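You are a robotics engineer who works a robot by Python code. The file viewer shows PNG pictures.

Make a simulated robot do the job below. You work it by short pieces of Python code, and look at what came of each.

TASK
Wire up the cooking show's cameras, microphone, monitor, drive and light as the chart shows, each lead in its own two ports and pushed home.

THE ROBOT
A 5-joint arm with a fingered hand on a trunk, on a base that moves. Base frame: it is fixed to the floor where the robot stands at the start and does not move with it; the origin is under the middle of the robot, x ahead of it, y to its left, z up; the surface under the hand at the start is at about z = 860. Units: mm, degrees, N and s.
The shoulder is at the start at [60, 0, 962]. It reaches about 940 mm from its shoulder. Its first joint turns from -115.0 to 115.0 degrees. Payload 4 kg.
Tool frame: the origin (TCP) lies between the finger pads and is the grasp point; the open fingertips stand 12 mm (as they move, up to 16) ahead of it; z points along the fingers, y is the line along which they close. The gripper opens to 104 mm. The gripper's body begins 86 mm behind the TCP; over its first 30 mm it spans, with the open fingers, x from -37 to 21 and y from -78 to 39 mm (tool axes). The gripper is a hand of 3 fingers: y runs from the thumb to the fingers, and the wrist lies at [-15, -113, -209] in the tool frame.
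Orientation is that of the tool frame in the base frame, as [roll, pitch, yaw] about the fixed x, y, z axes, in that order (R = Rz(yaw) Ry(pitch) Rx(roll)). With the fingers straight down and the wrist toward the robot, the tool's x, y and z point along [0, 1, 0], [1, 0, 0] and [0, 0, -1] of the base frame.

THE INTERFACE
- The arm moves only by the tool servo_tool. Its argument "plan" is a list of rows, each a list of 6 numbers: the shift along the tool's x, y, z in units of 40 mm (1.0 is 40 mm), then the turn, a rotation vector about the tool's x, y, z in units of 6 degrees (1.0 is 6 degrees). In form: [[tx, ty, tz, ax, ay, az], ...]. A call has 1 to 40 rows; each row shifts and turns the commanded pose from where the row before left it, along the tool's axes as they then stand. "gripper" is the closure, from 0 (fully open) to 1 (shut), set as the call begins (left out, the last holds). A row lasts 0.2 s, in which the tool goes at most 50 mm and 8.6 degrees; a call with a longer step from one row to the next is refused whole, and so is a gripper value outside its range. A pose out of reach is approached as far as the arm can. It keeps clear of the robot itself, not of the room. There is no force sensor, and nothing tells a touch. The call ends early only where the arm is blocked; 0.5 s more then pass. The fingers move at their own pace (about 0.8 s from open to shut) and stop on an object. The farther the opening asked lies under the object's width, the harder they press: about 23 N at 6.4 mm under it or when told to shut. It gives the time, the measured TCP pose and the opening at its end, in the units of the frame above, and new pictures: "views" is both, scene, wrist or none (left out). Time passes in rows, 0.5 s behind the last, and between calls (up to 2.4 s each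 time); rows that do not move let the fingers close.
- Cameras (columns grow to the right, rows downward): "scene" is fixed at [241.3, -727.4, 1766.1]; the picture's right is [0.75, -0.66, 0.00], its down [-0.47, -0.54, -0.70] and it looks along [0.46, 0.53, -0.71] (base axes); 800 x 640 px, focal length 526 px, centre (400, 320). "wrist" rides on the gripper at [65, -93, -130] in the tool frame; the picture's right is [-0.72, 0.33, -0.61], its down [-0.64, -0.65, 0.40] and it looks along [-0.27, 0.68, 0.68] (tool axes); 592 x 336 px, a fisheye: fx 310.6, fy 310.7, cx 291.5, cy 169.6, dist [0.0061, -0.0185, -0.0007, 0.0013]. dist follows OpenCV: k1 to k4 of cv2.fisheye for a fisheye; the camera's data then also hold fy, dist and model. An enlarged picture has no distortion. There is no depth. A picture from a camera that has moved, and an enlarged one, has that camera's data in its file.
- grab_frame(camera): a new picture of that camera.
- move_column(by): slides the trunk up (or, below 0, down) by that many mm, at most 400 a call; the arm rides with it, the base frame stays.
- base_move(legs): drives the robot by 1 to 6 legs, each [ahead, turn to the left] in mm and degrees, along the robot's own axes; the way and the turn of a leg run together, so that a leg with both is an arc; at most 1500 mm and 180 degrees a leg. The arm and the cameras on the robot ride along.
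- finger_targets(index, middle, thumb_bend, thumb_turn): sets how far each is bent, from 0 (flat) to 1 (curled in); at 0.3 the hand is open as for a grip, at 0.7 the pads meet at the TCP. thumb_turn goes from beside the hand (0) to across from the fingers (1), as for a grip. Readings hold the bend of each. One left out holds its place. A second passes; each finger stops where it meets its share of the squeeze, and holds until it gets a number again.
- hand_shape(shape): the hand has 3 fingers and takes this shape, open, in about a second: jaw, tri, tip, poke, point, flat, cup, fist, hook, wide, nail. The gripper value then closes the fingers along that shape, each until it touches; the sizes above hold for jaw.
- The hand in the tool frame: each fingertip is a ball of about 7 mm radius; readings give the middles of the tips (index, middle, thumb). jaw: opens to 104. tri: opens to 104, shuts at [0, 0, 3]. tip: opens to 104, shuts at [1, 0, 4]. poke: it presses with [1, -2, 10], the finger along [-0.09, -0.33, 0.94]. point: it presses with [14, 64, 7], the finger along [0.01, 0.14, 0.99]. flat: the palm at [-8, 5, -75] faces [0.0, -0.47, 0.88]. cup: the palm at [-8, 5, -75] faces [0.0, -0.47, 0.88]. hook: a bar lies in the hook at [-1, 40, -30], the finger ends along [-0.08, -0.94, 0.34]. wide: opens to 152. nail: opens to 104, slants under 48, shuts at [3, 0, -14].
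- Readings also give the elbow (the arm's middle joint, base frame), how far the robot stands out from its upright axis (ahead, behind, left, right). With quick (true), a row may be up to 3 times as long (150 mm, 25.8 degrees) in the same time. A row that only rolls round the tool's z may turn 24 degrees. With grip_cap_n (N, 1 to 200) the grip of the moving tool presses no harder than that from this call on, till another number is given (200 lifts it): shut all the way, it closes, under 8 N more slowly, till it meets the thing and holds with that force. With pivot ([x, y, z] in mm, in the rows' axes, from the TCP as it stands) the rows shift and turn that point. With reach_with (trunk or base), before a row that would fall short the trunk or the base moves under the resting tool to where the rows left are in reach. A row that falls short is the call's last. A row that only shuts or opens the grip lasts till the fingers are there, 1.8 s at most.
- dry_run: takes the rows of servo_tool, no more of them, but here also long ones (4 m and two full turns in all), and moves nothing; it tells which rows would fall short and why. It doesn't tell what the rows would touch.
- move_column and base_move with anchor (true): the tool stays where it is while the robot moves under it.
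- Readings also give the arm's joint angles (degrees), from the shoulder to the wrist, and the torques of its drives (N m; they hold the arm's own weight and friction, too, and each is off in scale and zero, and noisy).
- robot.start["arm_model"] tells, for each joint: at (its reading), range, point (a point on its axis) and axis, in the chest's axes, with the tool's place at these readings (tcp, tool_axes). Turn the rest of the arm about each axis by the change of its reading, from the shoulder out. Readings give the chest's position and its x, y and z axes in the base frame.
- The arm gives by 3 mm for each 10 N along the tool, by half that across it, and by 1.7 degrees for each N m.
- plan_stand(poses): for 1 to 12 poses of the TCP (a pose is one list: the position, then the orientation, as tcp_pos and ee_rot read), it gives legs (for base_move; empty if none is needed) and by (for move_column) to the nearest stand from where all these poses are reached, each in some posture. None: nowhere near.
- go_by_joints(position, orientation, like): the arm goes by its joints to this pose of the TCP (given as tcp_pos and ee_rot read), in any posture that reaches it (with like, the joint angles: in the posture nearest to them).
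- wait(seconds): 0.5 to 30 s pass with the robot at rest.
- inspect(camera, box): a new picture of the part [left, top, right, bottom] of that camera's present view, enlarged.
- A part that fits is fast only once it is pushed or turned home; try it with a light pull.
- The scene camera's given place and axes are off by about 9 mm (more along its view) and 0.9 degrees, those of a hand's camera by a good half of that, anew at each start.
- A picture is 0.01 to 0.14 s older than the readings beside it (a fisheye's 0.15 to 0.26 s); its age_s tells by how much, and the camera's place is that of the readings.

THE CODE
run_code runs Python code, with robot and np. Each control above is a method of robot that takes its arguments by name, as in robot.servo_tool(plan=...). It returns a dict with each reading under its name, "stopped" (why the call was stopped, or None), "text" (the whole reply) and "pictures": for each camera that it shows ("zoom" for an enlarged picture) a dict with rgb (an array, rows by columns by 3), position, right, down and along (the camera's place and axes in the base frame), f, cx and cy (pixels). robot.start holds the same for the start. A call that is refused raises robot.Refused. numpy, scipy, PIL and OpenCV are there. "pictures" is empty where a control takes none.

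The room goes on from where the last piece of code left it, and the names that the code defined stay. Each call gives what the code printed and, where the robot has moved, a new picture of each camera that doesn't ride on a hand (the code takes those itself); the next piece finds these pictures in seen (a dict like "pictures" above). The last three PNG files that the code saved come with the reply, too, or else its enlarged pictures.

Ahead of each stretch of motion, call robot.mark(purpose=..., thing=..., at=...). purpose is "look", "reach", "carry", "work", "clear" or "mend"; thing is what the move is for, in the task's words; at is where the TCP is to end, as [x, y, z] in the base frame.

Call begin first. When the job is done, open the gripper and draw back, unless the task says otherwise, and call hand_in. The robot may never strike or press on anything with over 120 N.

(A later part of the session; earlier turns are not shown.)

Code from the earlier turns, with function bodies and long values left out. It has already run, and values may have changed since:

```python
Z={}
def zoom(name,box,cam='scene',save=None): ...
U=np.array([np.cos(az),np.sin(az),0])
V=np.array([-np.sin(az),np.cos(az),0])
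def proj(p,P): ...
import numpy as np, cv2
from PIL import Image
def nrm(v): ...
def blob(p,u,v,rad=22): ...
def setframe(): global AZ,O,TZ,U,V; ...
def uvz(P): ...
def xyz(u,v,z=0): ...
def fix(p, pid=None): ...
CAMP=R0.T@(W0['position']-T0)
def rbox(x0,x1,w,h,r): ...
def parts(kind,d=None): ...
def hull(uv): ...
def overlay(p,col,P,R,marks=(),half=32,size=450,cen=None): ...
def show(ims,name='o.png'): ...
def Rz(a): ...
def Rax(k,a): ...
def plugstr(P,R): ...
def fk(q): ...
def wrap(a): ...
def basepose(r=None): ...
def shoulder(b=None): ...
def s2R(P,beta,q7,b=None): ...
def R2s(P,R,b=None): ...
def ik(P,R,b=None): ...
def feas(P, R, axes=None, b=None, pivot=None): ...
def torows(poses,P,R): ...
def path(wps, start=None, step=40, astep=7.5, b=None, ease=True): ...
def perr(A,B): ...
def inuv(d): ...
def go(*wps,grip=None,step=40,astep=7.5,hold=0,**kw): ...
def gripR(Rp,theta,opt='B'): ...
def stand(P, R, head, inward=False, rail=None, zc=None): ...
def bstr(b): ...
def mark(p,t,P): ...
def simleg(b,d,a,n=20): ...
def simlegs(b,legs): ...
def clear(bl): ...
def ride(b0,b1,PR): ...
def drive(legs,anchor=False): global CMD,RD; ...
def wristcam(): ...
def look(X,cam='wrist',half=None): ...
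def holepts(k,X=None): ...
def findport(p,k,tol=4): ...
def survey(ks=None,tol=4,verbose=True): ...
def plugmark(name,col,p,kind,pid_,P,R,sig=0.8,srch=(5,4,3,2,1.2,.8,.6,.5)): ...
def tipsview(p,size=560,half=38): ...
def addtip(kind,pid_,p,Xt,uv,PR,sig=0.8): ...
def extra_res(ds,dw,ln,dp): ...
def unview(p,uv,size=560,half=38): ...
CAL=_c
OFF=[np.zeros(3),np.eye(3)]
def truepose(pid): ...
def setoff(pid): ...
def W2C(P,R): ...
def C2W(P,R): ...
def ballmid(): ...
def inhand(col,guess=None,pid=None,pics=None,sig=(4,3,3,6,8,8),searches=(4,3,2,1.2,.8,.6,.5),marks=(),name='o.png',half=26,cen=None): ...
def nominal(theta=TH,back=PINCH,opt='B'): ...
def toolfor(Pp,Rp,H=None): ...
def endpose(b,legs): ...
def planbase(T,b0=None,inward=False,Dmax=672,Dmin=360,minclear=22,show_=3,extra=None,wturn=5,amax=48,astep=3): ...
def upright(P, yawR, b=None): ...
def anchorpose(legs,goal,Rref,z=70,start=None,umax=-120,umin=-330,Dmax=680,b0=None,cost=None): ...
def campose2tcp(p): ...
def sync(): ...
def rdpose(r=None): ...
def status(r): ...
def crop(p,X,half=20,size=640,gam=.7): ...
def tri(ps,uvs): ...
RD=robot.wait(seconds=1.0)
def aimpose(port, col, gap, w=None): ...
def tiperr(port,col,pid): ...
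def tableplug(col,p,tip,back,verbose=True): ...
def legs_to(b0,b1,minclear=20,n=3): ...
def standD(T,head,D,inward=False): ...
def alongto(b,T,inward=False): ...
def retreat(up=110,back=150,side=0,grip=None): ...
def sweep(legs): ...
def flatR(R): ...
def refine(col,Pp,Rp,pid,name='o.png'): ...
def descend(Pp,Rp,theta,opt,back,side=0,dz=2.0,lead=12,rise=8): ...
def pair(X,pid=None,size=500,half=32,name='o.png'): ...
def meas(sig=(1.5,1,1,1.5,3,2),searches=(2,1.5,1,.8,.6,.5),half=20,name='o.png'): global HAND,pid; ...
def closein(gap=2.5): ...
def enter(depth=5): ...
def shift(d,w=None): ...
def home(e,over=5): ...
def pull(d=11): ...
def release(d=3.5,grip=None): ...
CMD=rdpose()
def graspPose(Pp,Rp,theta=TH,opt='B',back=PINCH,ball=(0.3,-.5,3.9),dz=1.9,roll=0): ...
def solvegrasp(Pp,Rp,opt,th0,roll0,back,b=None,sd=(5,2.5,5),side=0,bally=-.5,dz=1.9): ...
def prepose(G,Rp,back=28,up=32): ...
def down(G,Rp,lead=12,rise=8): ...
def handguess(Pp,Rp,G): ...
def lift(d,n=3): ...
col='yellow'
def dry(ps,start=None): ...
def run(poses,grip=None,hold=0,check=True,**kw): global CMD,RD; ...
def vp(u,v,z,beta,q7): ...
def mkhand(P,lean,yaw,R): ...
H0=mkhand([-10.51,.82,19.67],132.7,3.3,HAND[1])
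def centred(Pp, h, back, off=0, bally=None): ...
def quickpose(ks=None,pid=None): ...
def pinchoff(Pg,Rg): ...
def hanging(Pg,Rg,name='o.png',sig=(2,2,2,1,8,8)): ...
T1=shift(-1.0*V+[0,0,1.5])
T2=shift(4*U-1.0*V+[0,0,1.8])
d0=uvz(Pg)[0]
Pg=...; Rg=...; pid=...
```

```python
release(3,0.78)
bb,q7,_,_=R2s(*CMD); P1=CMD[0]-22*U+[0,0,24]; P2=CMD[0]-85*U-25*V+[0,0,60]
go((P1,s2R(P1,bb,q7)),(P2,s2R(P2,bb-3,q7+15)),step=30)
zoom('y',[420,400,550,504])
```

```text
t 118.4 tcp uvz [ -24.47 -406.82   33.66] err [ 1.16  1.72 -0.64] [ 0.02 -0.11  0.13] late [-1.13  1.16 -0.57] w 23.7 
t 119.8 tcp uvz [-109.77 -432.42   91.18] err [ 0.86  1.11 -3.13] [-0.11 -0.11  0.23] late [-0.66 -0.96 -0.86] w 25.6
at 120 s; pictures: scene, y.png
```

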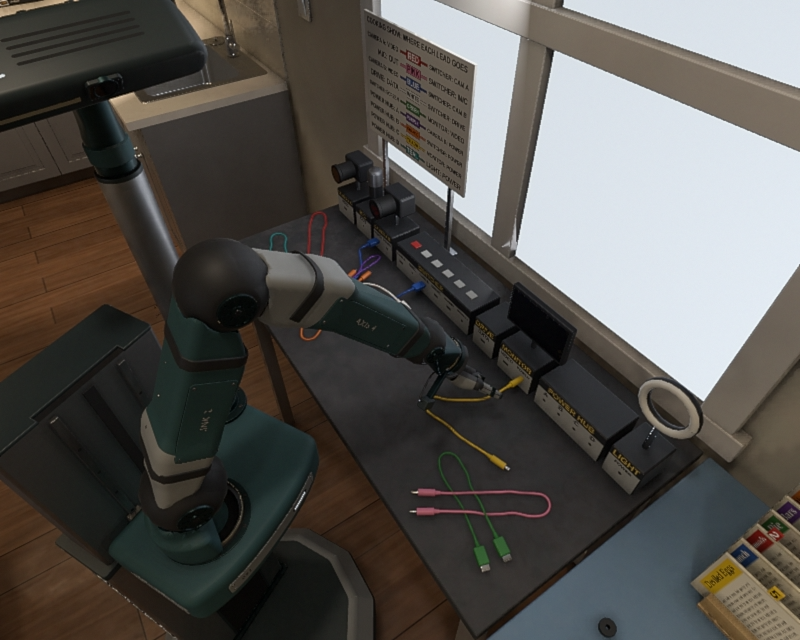

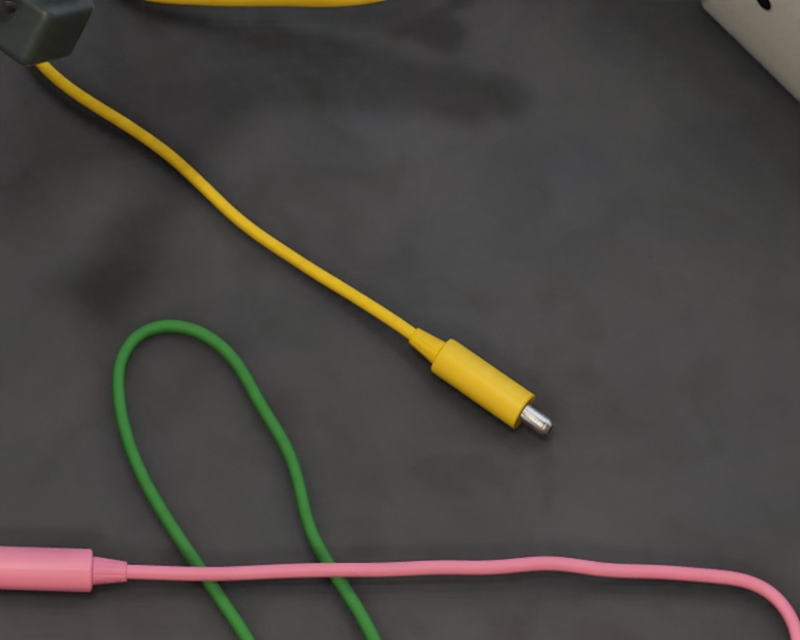

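```python
Y2=tableplug('yellow',Z['y'],(548,428),(443,355)); port='hubC'; OFF[0]*=0; OFF[1]=np.eye(3)
G,x=solvegrasp(*Y2,'A',33,3,21,sd=(8,1,2),dz=-.3); mark('reach','yellow lead, second plug',G[0])
go(prepose(G,Y2[1],20,30),grip=0.79,hold=2,step=30)
pid=quickpose(); setoff(pid); Y2=refine(col,*Y2,pid)
G,x=solvegrasp(*Y2,'A',33,3,21,sd=(8,1,2),dz=-.3,bally=ballmid()[1])
```

```text
fit yellow n [91] inl [90] med [0.14] d [-0.62 -0.27  0.13  0.   -0.15  0.07] sd [0.14 0.17 0.3  2.51 1.41]
  yellow uvz [-150.43 -535.8     6.16] az -74.0 pitch 0.1 roll -0.0
 grasp lean 24.9 roll 2.9 yaw 0.5 {'ok': True, 'q': array([-47.68,  25.1 , 127.1 , -13.26, -39.85]), 'D': 376, 'beta': np.float64(41.1), 'eps': np.float64(-0.0)} cam z 105
t 122.8 tcp uvz [-159.13 -493.67   37.74] err [ 2.34  1.21 -0.99] [ 0.   -0.14  0.  ] late [-0.75  1.61  0.2 ] w 20.9 
 pose 38 2 ports, dp [ 1.49  0.02 -0.14 -0.12  0.02  0.03] max res 0.4
off [ 3.81  1.44 -1.13] [-0.13 -0.12  0.03]
 fit yellow n [60, 91] inl [60, 90] med [0.04, 0.1] d [-0.15  0.44 -0.92  0.    1.9   1.16] sd [0.1  0.08 0.13 0.53 0.33]
  yellow uvz [-149.76 -535.45    4.75] az -72.8 pitch -1.8 roll 0.0
 grasp lean 26.3 roll 2.9 yaw 0.4 {'ok': True, 'q': array([-47.58,  24.6 , 128.14, -14.34, -41.51]), 'D': 371, 'beta': np.float64(41.6), 'eps': np.float64(-0.0)} cam z 104
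at 123 s; pictures: scene, o.png
```

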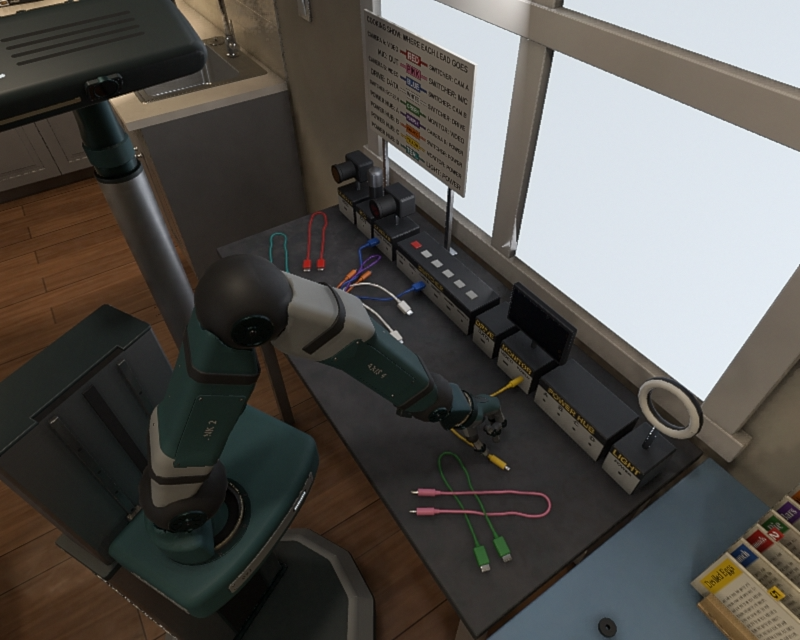

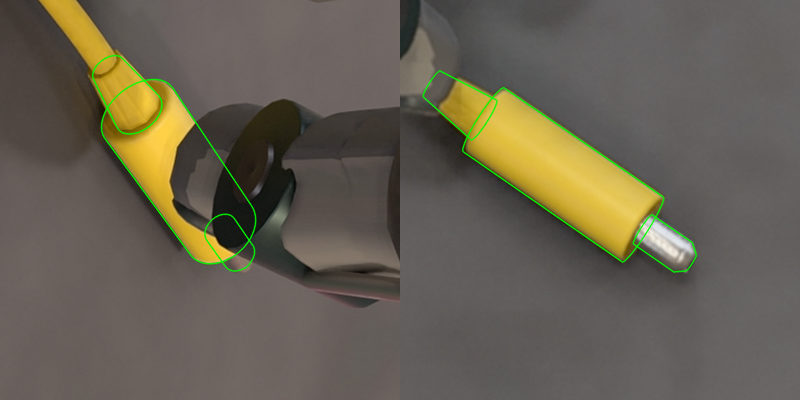

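```python
down(G,Y2[1],5,9); print(RD['joint torques'],RD['fingertips'])
run([],grip=1,hold=3,grip_cap_n=10); print(RD['joint torques'],RD['fingertips'])
HAND=handguess(Y2[0],Y2[1],G); mark('carry','yellow lead, second plug, to POWER HUB: C',CAL['L'][port]-20*U)
go(feas(CMD[0]+[0,0,30]+6*U,CMD[1]),step=10,hold=2); print(RD['joint torques'],RD['fingertips'])
pid=quickpose(); HAND=inhand(col,pid=pid,sig=(3,2,2,2,6,5)); P,R=truepose(pid); pinchoff(P+R@HAND[0],R@HAND[1])
```

```text
t 124.0 tcp uvz [-156.84 -512.58   12.35] err [2.76 2.66 2.52] [-0.07 -0.53  0.04] late [-0.89  0.23  0.11] w 21.0 
[0.17, -9.44, 1.35, -2.56, 0.08, -0.25, -0.12] [[0.2, 17.2, 4.5], [-9.3, -4.2, -46.6], [-0.3, -18.6, 2.9]]
t 125.6 tcp uvz [-154.61 -513.16   13.34] err [4.99 2.08 3.51] [-0.16 -0.7   0.09] late [ 1.7   2.03 -0.5 ] w 3.6 
[0.09, -8.09, 1.27, -1.76, 0.06, 0.14, -0.08] [[1.6, 9.2, 5.0], [-9.1, -3.5, -52.9], [0.0, -10.9, 3.6]]
t 127.5 tcp uvz [-150.37 -513.94   38.65] err [ 3.23  1.3  -1.18] [ 0.14 -0.13  0.01] late [ 1.34 -0.45 -0.79] w 0.1 
[-0.27, -10.08, 1.24, -3.78, 0.08, -0.5, -0.09] [[2.3, 2.9, 3.9], [-9.1, -3.5, -52.9], [-1.6, -7.3, 4.3]]
 pose 39 2 ports, dp [ 0.15  0.51  1.46 -0.02 -0.06 -0.  ] max res 0.1
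 fit yellow n [14, 0] inl [13, 0] med [0.09, None] d [ 0.22  0.99  1.15  0.   -2.57  8.6 ] sd [1.56 1.18 1.09 1.57 1.19]
 plug uvz [-141.14 -534.19   37.86] az -64.2 pitch 0.6 roll 0.3
 in hand [-19.35   2.55  11.8 ] lean 155.0 yaw 8.1 roll -3.1
 tips (back, y, above axis) [[22.7, 0.4, -2.0], [20.5, -9.8, -0.7]]
at 128 s; pictures: scene, o.png
```

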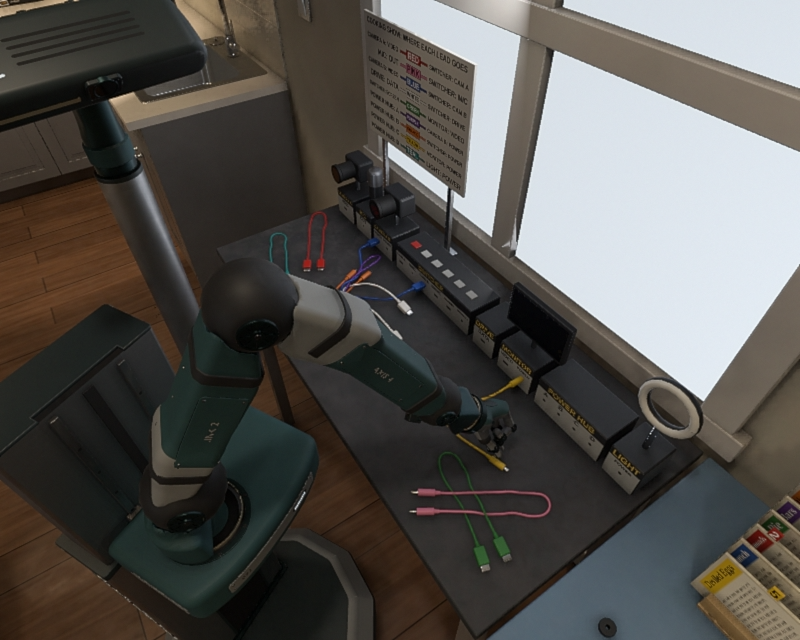

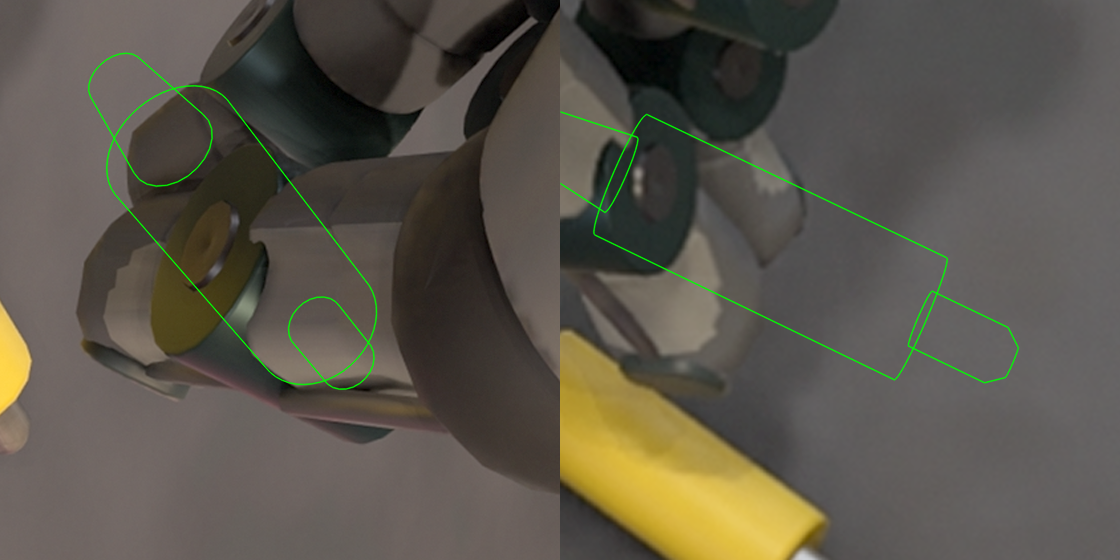

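```python
mark('mend','yellow lead, second plug: grip again with the nails',G[0])
RD=robot.hand_shape(shape='nail'); print(RD['fingertips'],RD['bend'],RD['gripper_width'])
run([],grip=1-22/104,hold=4,grip_cap_n=200); print(RD['fingertips'],RD['bend'])
P,R=rdpose(); X=P+R@[0,0,-8]
a=look(X,half=75); b=look(X,'scene'); show([tipsview(fix(a)),tipsview(fix(b))])
```

```text
[[0.3, 53.2, 4.2], [-9.2, -3.6, -47.7], [0.1, -56.2, 3.0]] [0.33, 0.93, 0.34, 0.98] 94.5
t 131.8 tcp uvz [-150.37 -513.94   38.65] err [ 3.23  1.3  -1.18] [ 0.14 -0.13  0.01] late [ 1.34 -0.45 -0.69] w 22.5 
[[1.9, 18.0, -13.8], [-9.2, -3.9, -47.6], [1.9, -19.0, -14.5]] [0.72, 0.93, 0.5, 1.0]
at 132 s; pictures: scene, o.png
```

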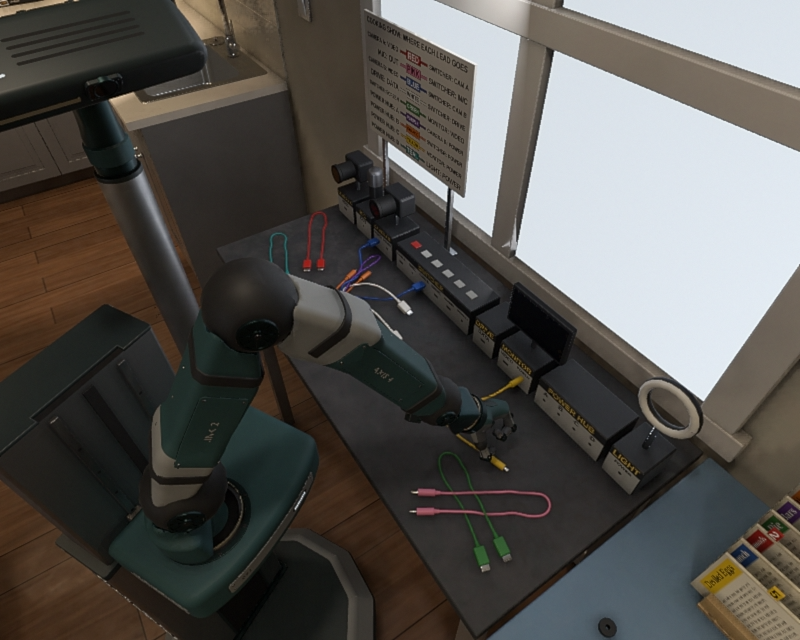

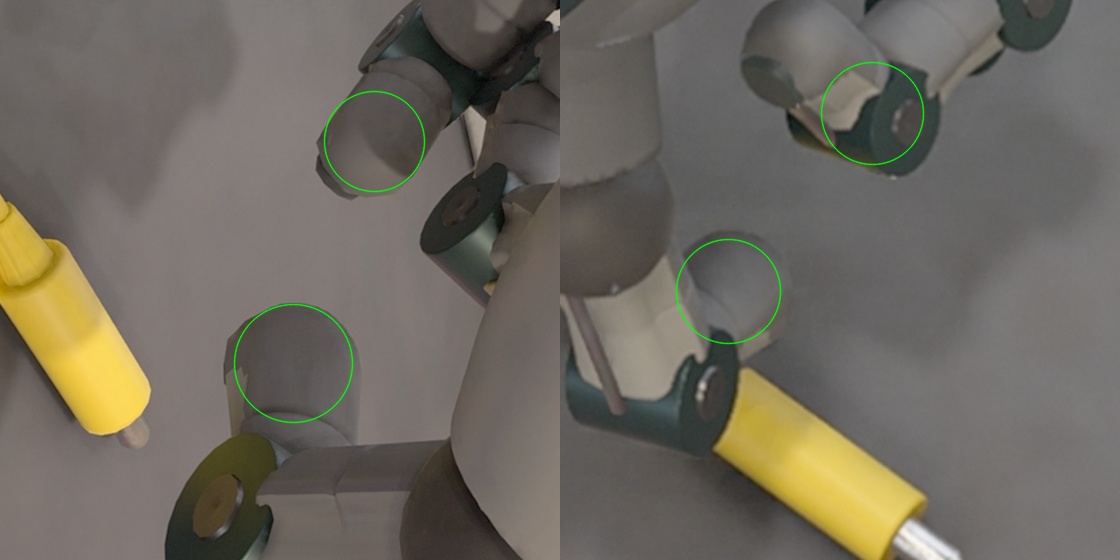

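```python
s=open('lib16.py').read().replace('ball=(.3,bally,3.9)','ball=(BALL[0],bally,BALL[1])'); exec(s); open('lib16.py','w').write(s); BALL=[1.9,-14.1]
pid=quickpose(); setoff(pid); Y2=refine(col,*Y2,pid,'a.png')
G,x=solvegrasp(*Y2,'A',31,1.5,22,sd=(3,1,3),dz=0.6,bally=-.7)
go(prepose(G,Y2[1],2,9),G,step=12,hold=1); print(RD['joint torques'],RD['fingertips'])
pid=quickpose(); pinchoff(*Y2); pair(Y2[0]-18*Y2[1][:,0],pid,half=28,name='b.png')
```

```text
pose 40 1 ports, dp [ 0.55  0.33  1.19  0.01 -0.05  0.01] max res 0.1
off [3.73 1.7  0.01] [ 0.12 -0.2   0.02]
 fit yellow n [89, 85] inl [89, 53] med [0.03, 0.11] d [-0.19 -2.28  0.24  0.    0.78 -1.03] sd [0.11 0.09 0.13 0.45 0.34]
  yellow uvz [-152.25 -536.02    4.78] az -73.9 pitch -2.5 roll -0.0
 grasp lean 29.0 roll 1.3 yaw 2.3 {'ok': True, 'q': array([-46.75,  27.48, 129.29, -21.19, -43.92]), 'D': 365, 'beta': np.float64(44.4), 'eps': np.float64(-0.0)} cam z 80
t 133.4 tcp uvz [-154.92 -522.39   -4.21] err [4.09 2.12 1.23] [ 0.2  -0.32 -0.12] late [ 1.68  0.33 -1.44] w 22.7 
[-1.56, -10.36, 1.42, -2.67, 0.07, -0.14, -0.05] [[1.9, 18.0, -13.8], [-9.2, -3.9, -47.6], [1.9, -19.0, -14.5]]
 pose 41 1 ports, dp [-0.06 -0.62  0.75  0.01 -0.03 -0.03] max res 0.1
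 tips (back, y, above axis) [[22.3, 19.7, 2.0], [21.4, -17.3, 2.6]]
at 133 s; pictures: scene, a.png, b.png
```

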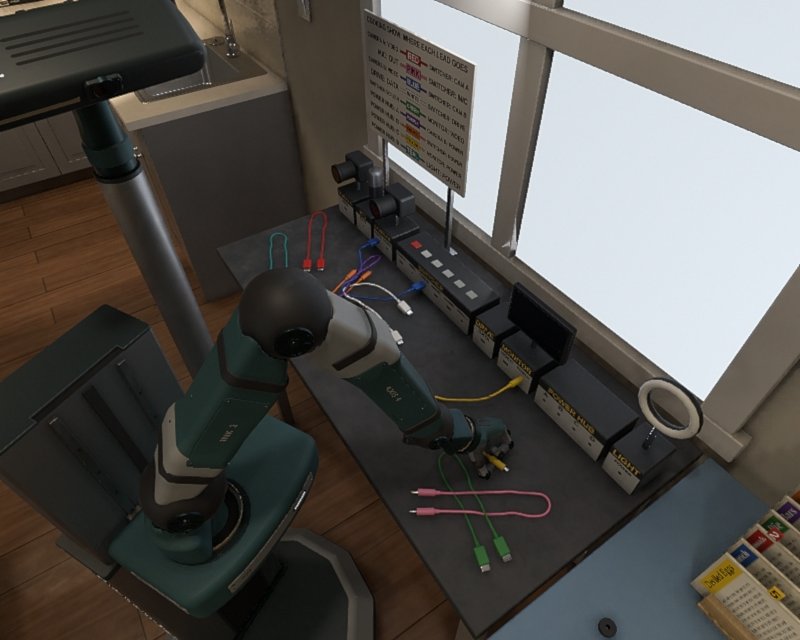

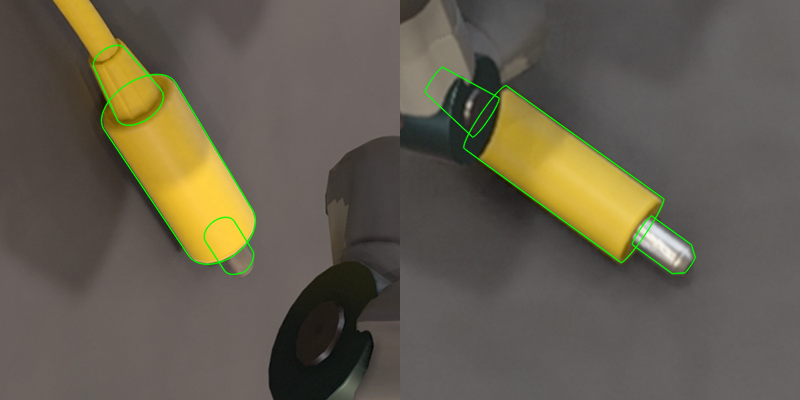

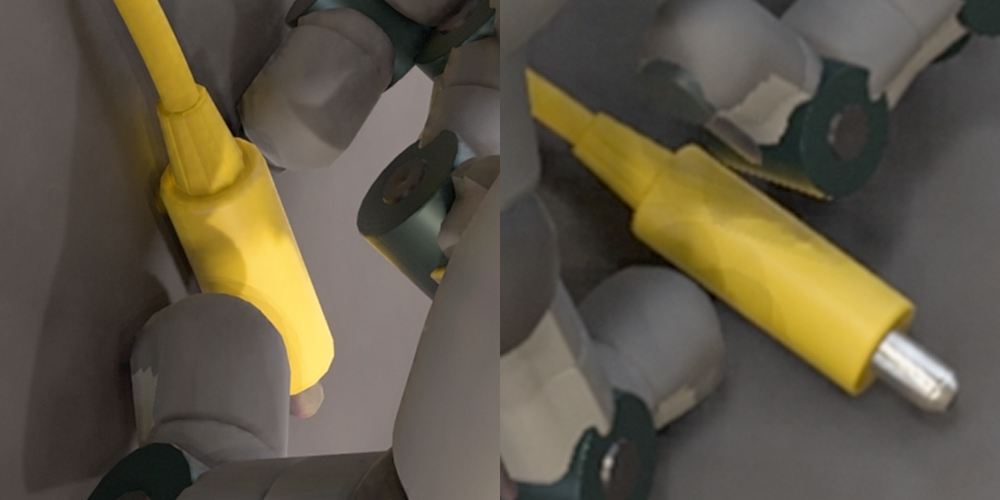

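```python
run([],grip=1,hold=4,grip_cap_n=5); print(RD['joint torques'],RD['fingertips']); pair(Y2[0]-18*Y2[1][:,0],None,half=28,name='b.png')
HAND=handguess(Y2[0],Y2[1],G); mark('carry','yellow lead, second plug, to POWER HUB: C',CAL['L'][port]-20*U)
go(feas(CMD[0]+[0,0,32],CMD[1]),step=8,hold=2); print(RD['joint torques'],RD['fingertips'])
pid=quickpose(); HAND=inhand(col,pid=pid,sig=(3,2,2,2,8,5)); P,R=truepose(pid); pinchoff(P+R@HAND[0],R@HAND[1])
```

```text
t 135.3 tcp uvz [-154.81 -521.77   -4.22] err [4.2  2.74 1.21] [ 0.24 -0.29 -0.1 ] late [ 1.56  0.41 -1.46] w 8.1 
[-0.27, -9.87, 1.32, -2.21, 0.04, -0.07, -0.1] [[2.8, 10.2, -13.7], [-7.9, -4.4, -55.7], [2.7, -12.7, -14.6]]
t 137.0 tcp uvz [-156.14 -522.62   25.1 ] err [ 2.86  1.89 -1.47] [ 0.18 -0.12 -0.15] late [ 0.6   1.13 -0.64] w 6.4 
[-0.36, -10.02, 1.26, -3.45, 0.07, -0.52, -0.1] [[3.2, 10.0, -13.2], [-8.3, -3.7, -54.1], [1.9, -13.4, -15.2]]
 pose 42 1 ports, dp [ 0.07 -0.71  1.    0.01 -0.04 -0.03] max res 0.1
 fit yellow n [60, 71] inl [60, 57] med [0.06, 0.18] d [ 1.18 -0.6  -3.51  0.   -3.02 -0.28] sd [0.16 0.11 0.09 0.37 0.48]
 plug uvz [-153.35 -537.72   33.53] az -74.3 pitch 0.5 roll -0.0
 in hand [-16.27  -2.19   0.55] lean 151.5 yaw -2.6 roll -1.3
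 tips (back, y, above axis) [[24.2, 12.2, 2.8], [23.0, -11.2, 5.2]]
at 137 s; pictures: scene, b.png, o.png
```

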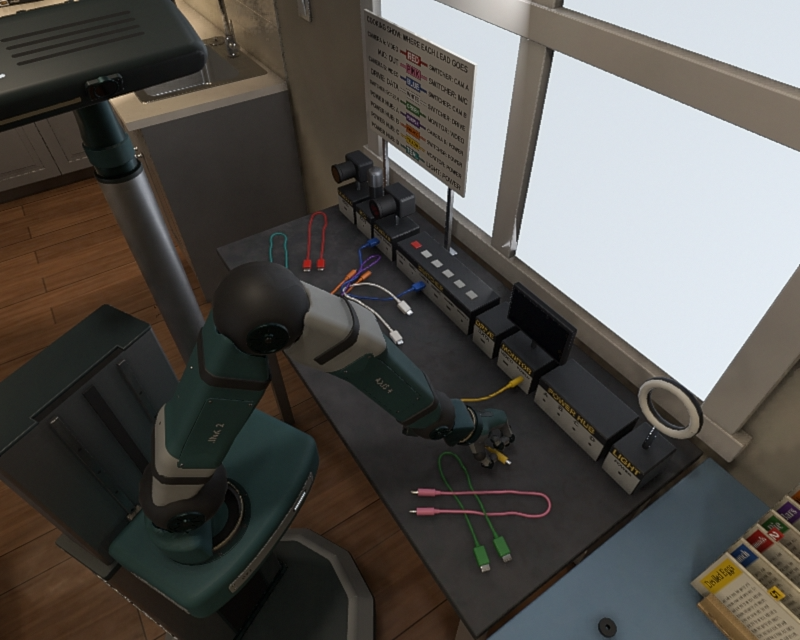

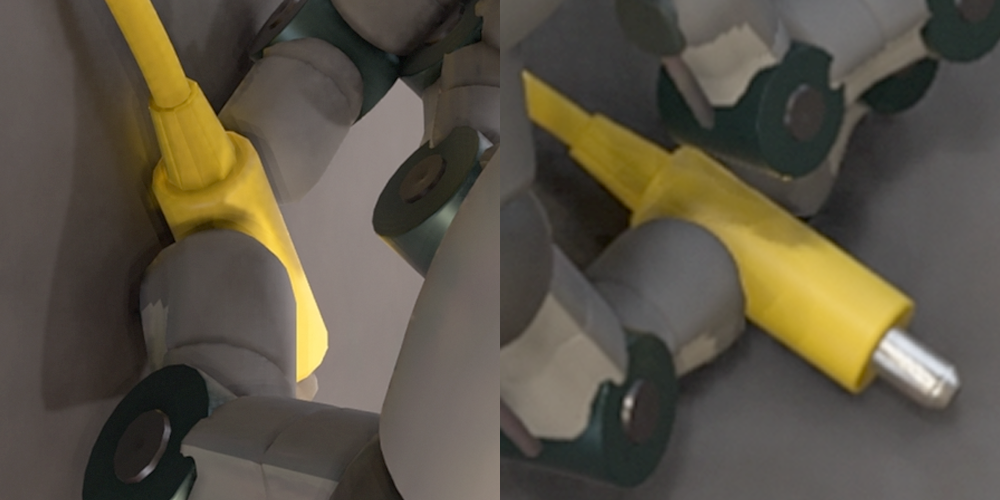

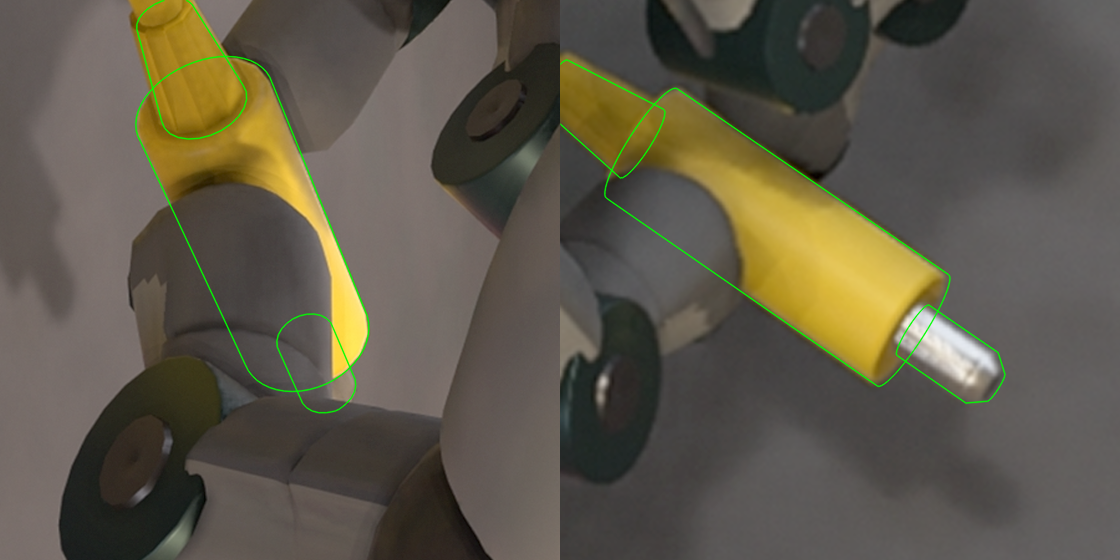

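```python
setoff(pid); T=aimpose(port,col,12); P,R=T; print([uvz(P+R@np.array(x)).round() for x in ([5,40,-40],[2,30,-22],[-14,36,-30],[-10,8,-25],CAMP)])
s0=R2s(*CMD); s1=R2s(*T); Pv=(CMD[0]+T[0])/2-14*U; Pv[2]=TZ+38
go((Pv,s2R(Pv,(s0[0]+s1[0])/2,(s0[1]+s1[1])/2)),T,step=25,astep=7.5,hold=3)
H0=HAND; e=meas(sig=(1.5,.5,1.5,2,5,2),searches=(3,2,1.5,1,.8,.6,.5),half=28); print(RD['fingertips']); P,R=truepose(pid); pinchoff(P+R@HAND[0],R@HAND[1])
```

```text
off [ 3.03  1.2  -0.47] [ 0.17 -0.19 -0.18]
 aim uvz [ -21.01 -557.09   31.33] az -0.2 pitch -0.1 roll -45.1 537
[array([ -64., -512.,   20.]), array([ -52., -529.,   17.]), array([ -42., -514.,   22.]), array([ -42., -538.,   38.]), array([-152., -570.,  156.])]
t 140.4 tcp uvz [ -40.2  -563.02   23.8 ] err [-1.5  -0.57 -1.89] [-0.03  0.07 -0.02] late [-2.61 -1.32 -1.14] w 6.5 
Traceback (most recent call last):
  File "code88", line 4, in <module>
    H0=HAND; e=meas(sig=(1.5,.5,1.5,2,5,2),searches=(3,2,1.5,1,.8,.6,.5),half=28); print(RD['fingertips']); P,R=truepose(pid); pinchoff(P+R@HAND[0],R@HAND[1])
               ~~~~^^^^^^^^^^^^^^^^^^^^^^^^^^^^^^^^^^^^^^^^^^^^^^^^^^^^^^^^^^^^^^
KeyError: 43
at 140 s; pictures: scene, 682_zoom.png, 683_zoom.png, 684_zoom.png
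```

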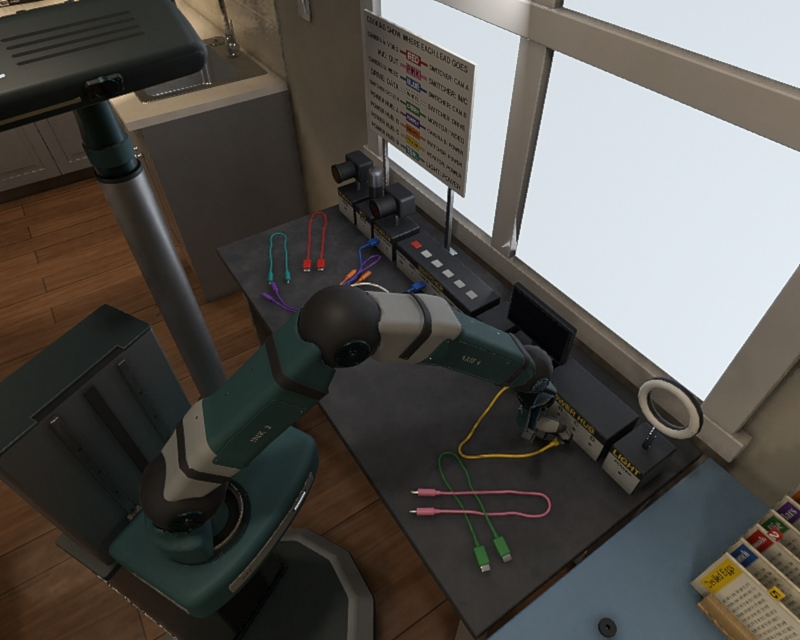

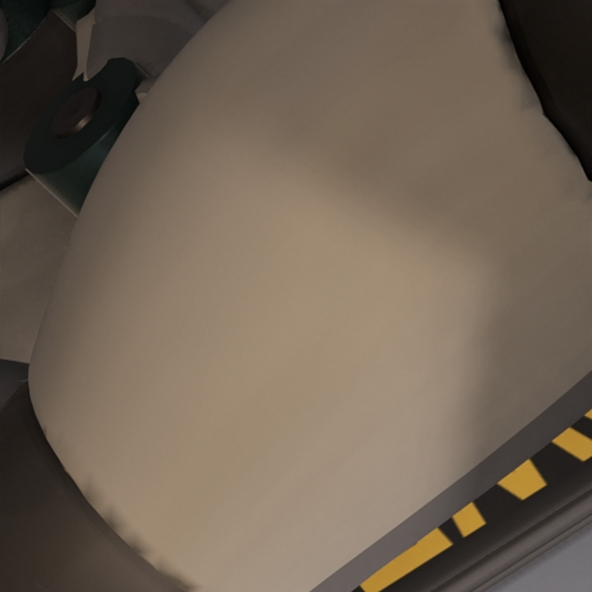

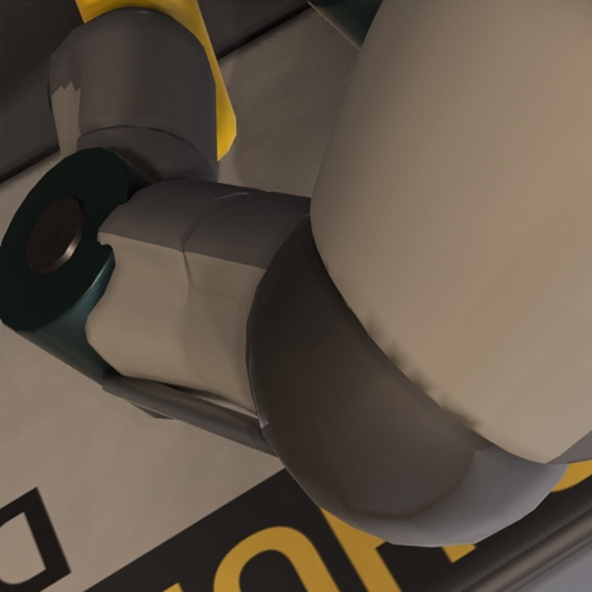

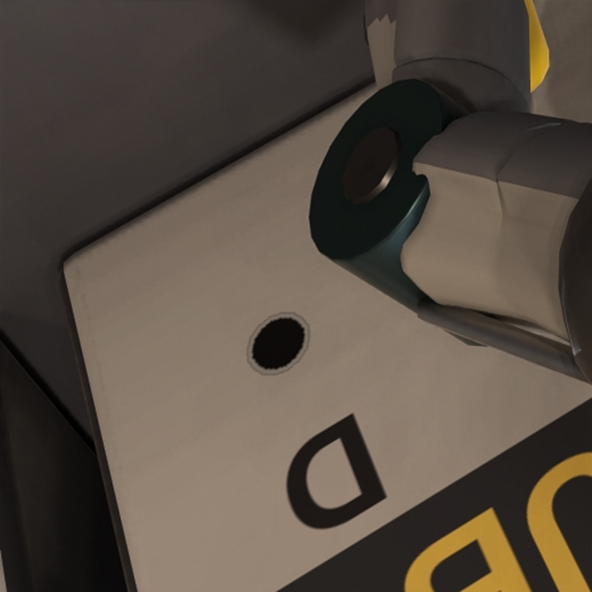

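```python
p=look(CAL['L']['hubD']); q=fix(p); hp=proj(q,holepts('hubD')); print(hp.mean(0),cv2.contourArea(hp.astype(np.float32)),blob(p,*hp.mean(0),40))
Image.fromarray(Z['full']['rgb']).save('c.png')
pair(CAL['L'][port]-18*U,None,half=34,name='a.png')
```

```text
[301.99 374.11] 2123.292602438014 (np.float64(278.44836097024756), np.float64(343.6246720384946), np.float64(1995.0827586206897))
at 140 s; pictures: c.png, a.png
```

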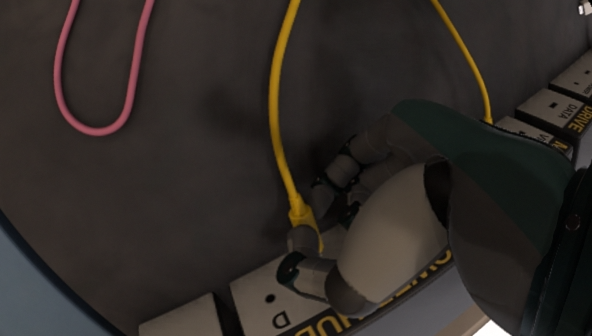

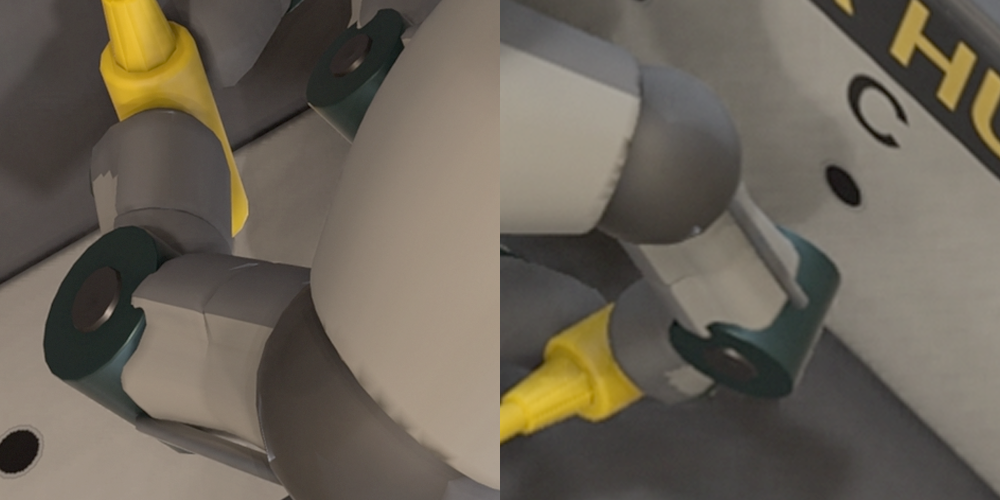

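```python
s=open('lib5.py').read(); i0=s.index('def survey'); sv=s[i0:].replace('tol=4','tol=6').replace("<.5: continue","<.3: continue").replace("pics=[]\n","pics=[]; POSES[pid]=(np.array(Z['full']['position'],float),camR(Z['full']))\n"); exec(sv); open('lib19.py','w').write(sv)
pid,pics=survey(); quickpose(pid=pid); print(uvz(truepose(pid)[0]),uvz(rdpose()[0]),uvz(np.array(RD['tcp_pos'])))
HAND=inhand(col,H0,pid=pid,sig=(1,.5,1,2,4,1.5),searches=(3,2,1.5,1,.8,.6,.5),marks=[holepts(port),holepts('hubD')],half=34,cen=CAL['L'][port]-24*U); tiperr(port,col,pid); P,R=truepose(pid); pinchoff(P+R@HAND[0],R@HAND[1])
```

```text
sw_drive area 1.06 [-0.87 -5.17]
   sw_screen area 1.02 [-1.15 -4.96]
   sw_power area 0.97 [-1.3  -4.82]
   drive_data area 1.02 [-1.61 -4.58]
   hubD area 0.94 [-2.79 -3.59]
 pose 44 5 ports, dp [ 4.38  0.11  1.98 -0.03 -0.01 -0.1 ] max res 0.2
[ -35.88 -562.25   25.78] [ -40.2  -563.02   23.8 ] [ -37.59 -561.69   24.94]
 fit yellow n [60, 35] inl [60, 18] med [0.03, 0.2] d [ 0.49  0.17 -1.43  0.    3.49 -0.22] sd [0.29 0.28 0.19 0.34 0.54]
 plug uvz [ -20.75 -559.63   30.09] az -2.8 pitch -2.6 roll -45.3
 in hand [-15.57  -2.05   2.83] lean 148.0 yaw -2.7 roll -1.5
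 TIP-PORT [-11.74  -2.95  -1.61]
 tips (back, y, above axis) [[25.4, 10.4, 4.7], [24.8, -11.2, 4.9]]
at 140 s; pictures: o.png
```

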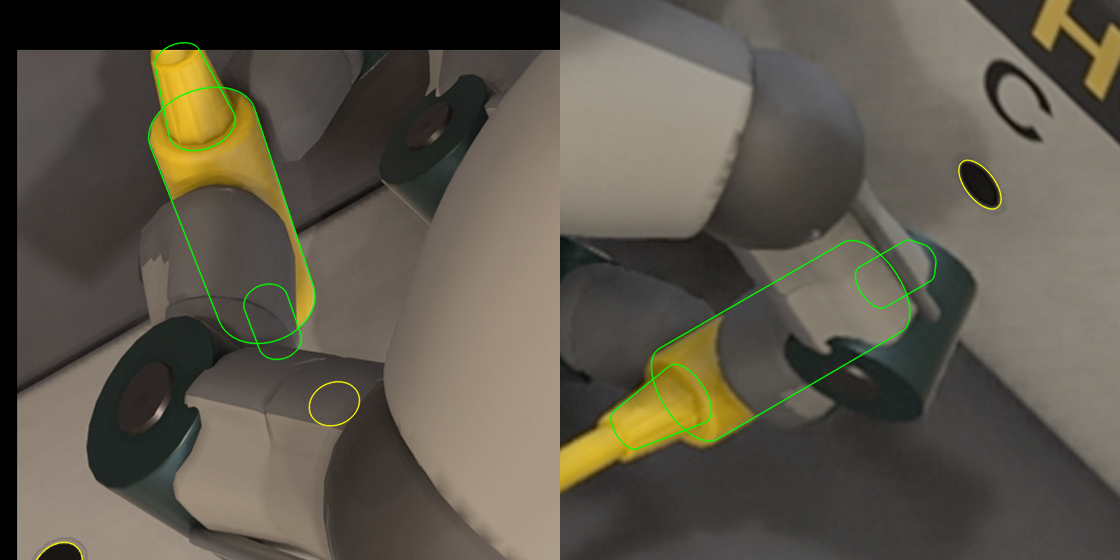

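```python
setoff(pid); go(aimpose(port,col,2.5),step=6,astep=3,hold=2); e=meas(sig=(1,.4,1,1,3,1.2),name='a.png',half=28); P,R=truepose(pid); pinchoff(P+R@HAND[0],R@HAND[1])
```

```text
off [2.82 0.2  0.1 ] [-0.04  0.07 -0.12]
 aim uvz [ -11.53 -557.12   31.29] az 0.0 pitch -0.0 roll -47.0 533
t 141.3 tcp uvz [ -27.67 -561.48   27.52] err [ 1.46 -0.68  1.21] [ 0.   -0.05 -0.16] late [-1.29 -1.17 -0.02] w 6.5 
 pose 45 5 ports, dp [ 1.24  0.18 -0.66  0.03  0.   -0.03] max res 0.2
 fit yellow n [61, 39] inl [61, 21] med [0.03, 0.28] d [-0.55 -0.46  0.32  0.    0.46  0.37] sd [0.28 0.26 0.16 0.32 0.5 ]
 plug uvz [ -12.24 -557.76   32.18] az -0.1 pitch -0.5 roll -46.9
 in hand [-15.19  -2.39   2.37] lean 147.5 yaw -2.3 roll -1.5
 torques [-0.34, -15.36, 1.22, -4.26, 0.05, -0.31, -0.14]
 TIP-PORT [-3.22 -0.67  0.81]
 tips (back, y, above axis) [[24.8, 10.8, 4.3], [24.4, -10.8, 4.6]]
at 141 s; pictures: scene, a.png
```

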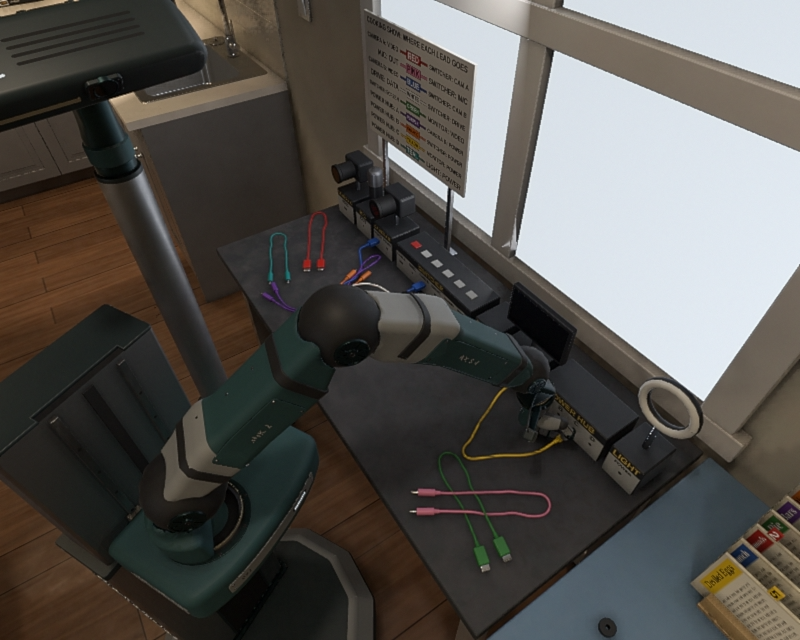

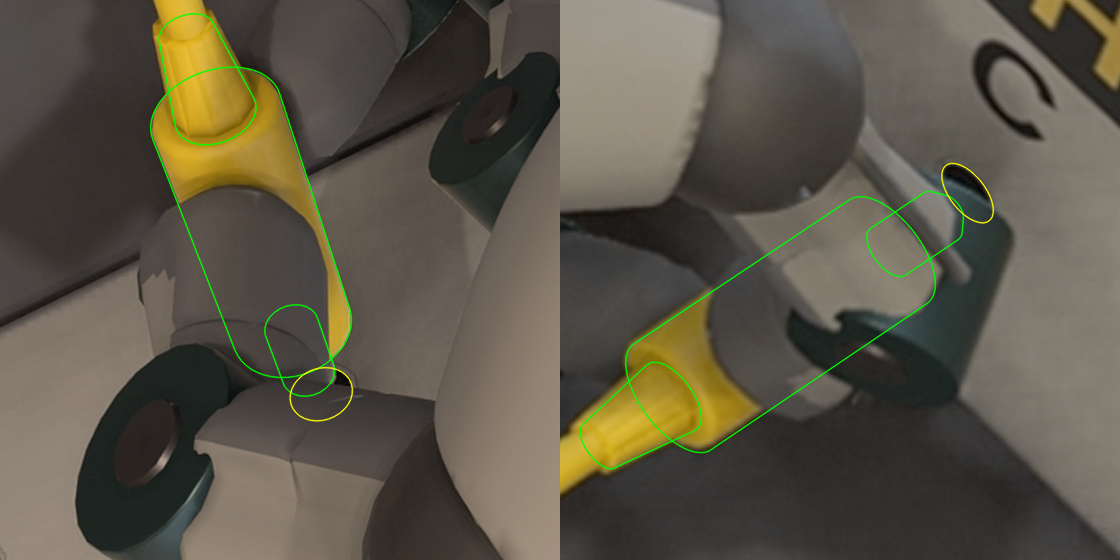

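```python
mark('work','yellow lead, push plug into POWER HUB: C',CAL['L'][port]-22*U)
setoff(pid); T1=aimpose(port,col,1.2); T2=aimpose(port,col,-5.5)
run([T1]+path([T2],start=T1,step=2.5,ease=False),hold=2,grip=1,grip_cap_n=7)
e=meas(sig=(2.5,.5,1,1,3,1.5),searches=(3,2,1.5,1,.8,.6,.5),name='b.png',half=28); P,R=truepose(pid); pinchoff(P+R@HAND[0],R@HAND[1])
```

```text
off [ 2.66 -0.32  0.55] [ 0.02 -0.05 -0.19]
 aim uvz [ -10.23 -557.12   31.29] az -0.0 pitch -0.0 roll -47.0 533
 aim uvz [  -3.53 -557.12   31.29] az -0.0 pitch -0.0 roll -47.0 540
t 142.9 tcp uvz [ -19.02 -561.23   24.98] err [ 1.33 -1.04 -0.33] [ 0.02 -0.12 -0.27] late [-1.8  -1.89 -1.06] w 6.5 
 pose 46 5 ports, dp [ 1.22  0.81  0.73  0.01 -0.    0.09] max res 0.4
 fit yellow n [55, 40] inl [55, 35] med [0.03, 0.19] d [-3.51 -0.51 -1.41  0.   -2.04  1.47] sd [0.27 0.26 0.17 0.41 0.69]
 plug uvz [  -7.3  -557.57   30.66] az 2.5 pitch 0.4 roll -47.0
 in hand [-11.74  -2.35   1.22] lean 149.6 yaw -0.9 roll -1.4
 torques [-0.79, -15.3, 1.39, -4.33, 0.06, -0.29, -0.13]
 TIP-PORT [ 1.72 -0.06 -0.57]
 tips (back, y, above axis) [[21.5, 11.8, 5.0], [20.9, -10.9, 6.2]]
at 143 s; pictures: scene, b.png
```

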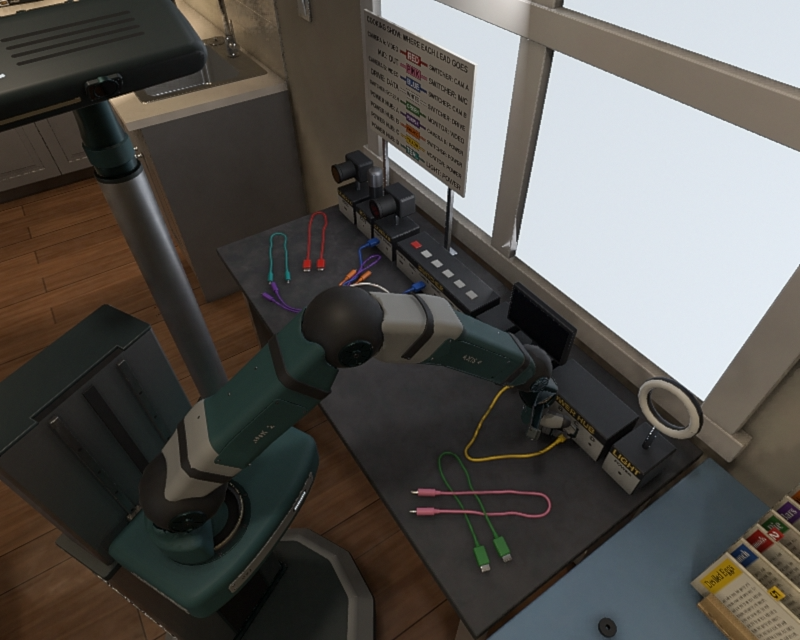

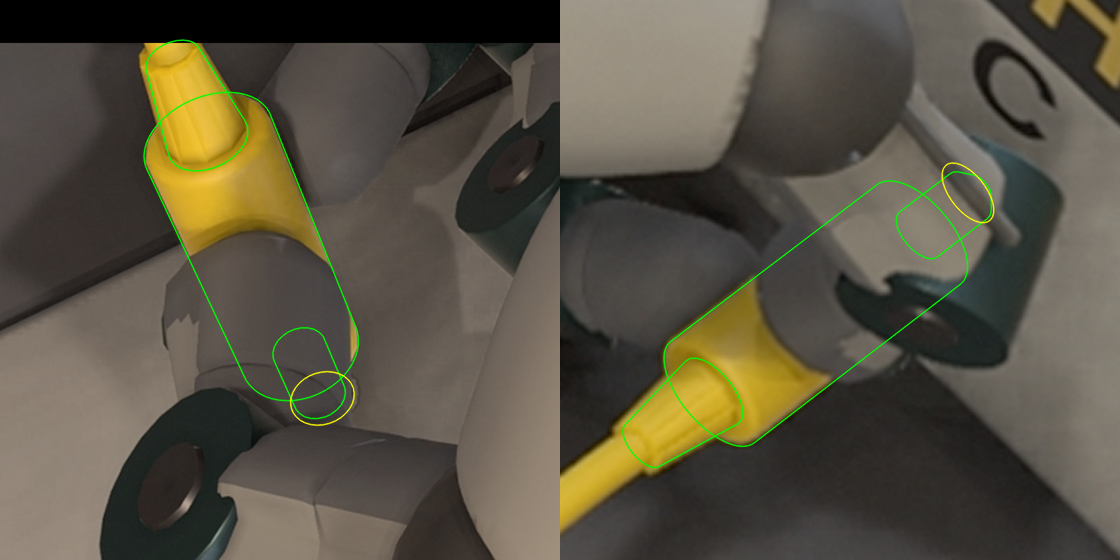

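```python
FP=np.array([[2,11,-14],[2,26,-24],[5,40,-42],[-14,36,-30],[-10,8,-25],[1,-12,-14],[1,-36,-26]]); FR=np.array([9,10,11,11,10,9,13])
setoff(pid); P,R=C2W(*CMD); Rp0=R@HAND[1]
for az in (8,0):
  for pit in (0,-10,-20,-30):
    h=Rz(AZ+az)@Rax([0,1,0],-pit)@[1,0,0]; ax=np.cross(Rp0[:,0],h); Rp=Rax(ax,np.degrees(np.arcsin(np.linalg.norm(ax))))@Rp0
    T=toolfor(xyz(-85,-557,25),Rp); T=feas(*T,axes=[h],pivot=HAND[0]); zf=(uvz(T[0]+FP@T[1].T)[:,2]-FR).min(); ztip=25+9*h[2]-3
    dz=min(zf-1.5,ztip-1); print(az,pit,'face z %.1f centre z %.1f'%(25-dz,25-dz-15*h[2]),ik(*T)['ok'],plugstr(T[0]+T[1]@HAND[0],T[1]@HAND[1]))
```

```text
off [ 2.42 -0.05  0.41] [ 0.01 -0.13 -0.18]
8 0 face z 27.6 centre z 27.6 True uvz [ -85. -557.   25.] az 8.0 pitch -0.0 roll -50.5
8 -10 face z 19.0 centre z 21.6 True uvz [ -85. -557.   25.] az 8.0 pitch -10.0 roll -45.2
8 -20 face z 12.6 centre z 17.8 True uvz [ -85. -557.   25.] az 8.0 pitch -20.0 roll -38.5
8 -30 face z 8.5 centre z 16.0 True uvz [ -85. -557.   25.] az 8.0 pitch -30.0 roll -31.4
0 0 face z 24.1 centre z 24.1 True uvz [ -85. -557.   25.] az -0.0 pitch -0.0 roll -46.4
0 -10 face z 17.1 centre z 19.7 True uvz [ -85. -557.   25.] az -0.0 pitch -10.0 roll -42.9
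0 -20 face z 12.2 centre z 17.3 True uvz [ -85. -557.   25.] az -0.0 pitch -20.0 roll -38.0
0 -30 face z 8.5 centre z 16.0 True uvz [ -85. -557.   25.] az -0.0 pitch -30.0 roll -32.3
at 143 s; pictures: none, as the robot has not moved
```

```python
h=Rz(AZ+7)@Rax([0,1,0],28)@[1,0,0]; ax=np.cross(Rp0[:,0],h); Rp=Rax(ax,np.degrees(np.arcsin(np.linalg.norm(ax))))@Rp0
T=feas(*W2C(*toolfor(xyz(-80,-560,9.5),Rp)),axes=[h],pivot=HAND[0]); mark('mend','yellow lead, second plug: set down for a firmer grip',T[0])
go(shift(-16*U),feas(T[0]+[0,0,14]+4*U,T[1],axes=[h]),T,step=14,astep=6,hold=1); print(RD['joint torques'])
run([],grip=1-32/104,hold=3,grip_cap_n=200)
bb,q7,_,_=R2s(*CMD); P2=CMD[0]-30*U+[0,0,110]; go((CMD[0]+[0,0,25],CMD[1]),(P2,s2R(P2,bb+15,q7+25)),step=30,check=False)
zoom('y',[450,380,600,500])
```

```text
t 145.2 tcp uvz [ -92.67 -563.54   10.2 ] err [ 1.43 -0.73  0.61] [-0.02 -0.03 -0.07] late [-1.25  0.67 -0.04] w 6.6 
[0.1, -16.18, 1.16, -4.74, 0.09, 0.19, -0.17]
t 147.0 tcp uvz [ -92.83 -565.38   11.56] err [ 1.27 -2.57  1.97] [ 0.01 -0.09 -0.05] late [-0.4  -1.83 -2.17] w 31.4 
t 148.6 tcp uvz [-122.27 -560.74  119.27] err [ 1.83  2.07 -0.32] [-0.06 -0.19 -0.16] late [-1.2   0.64 -1.27] w 33.1
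at 149 s; pictures: scene, y.png
```

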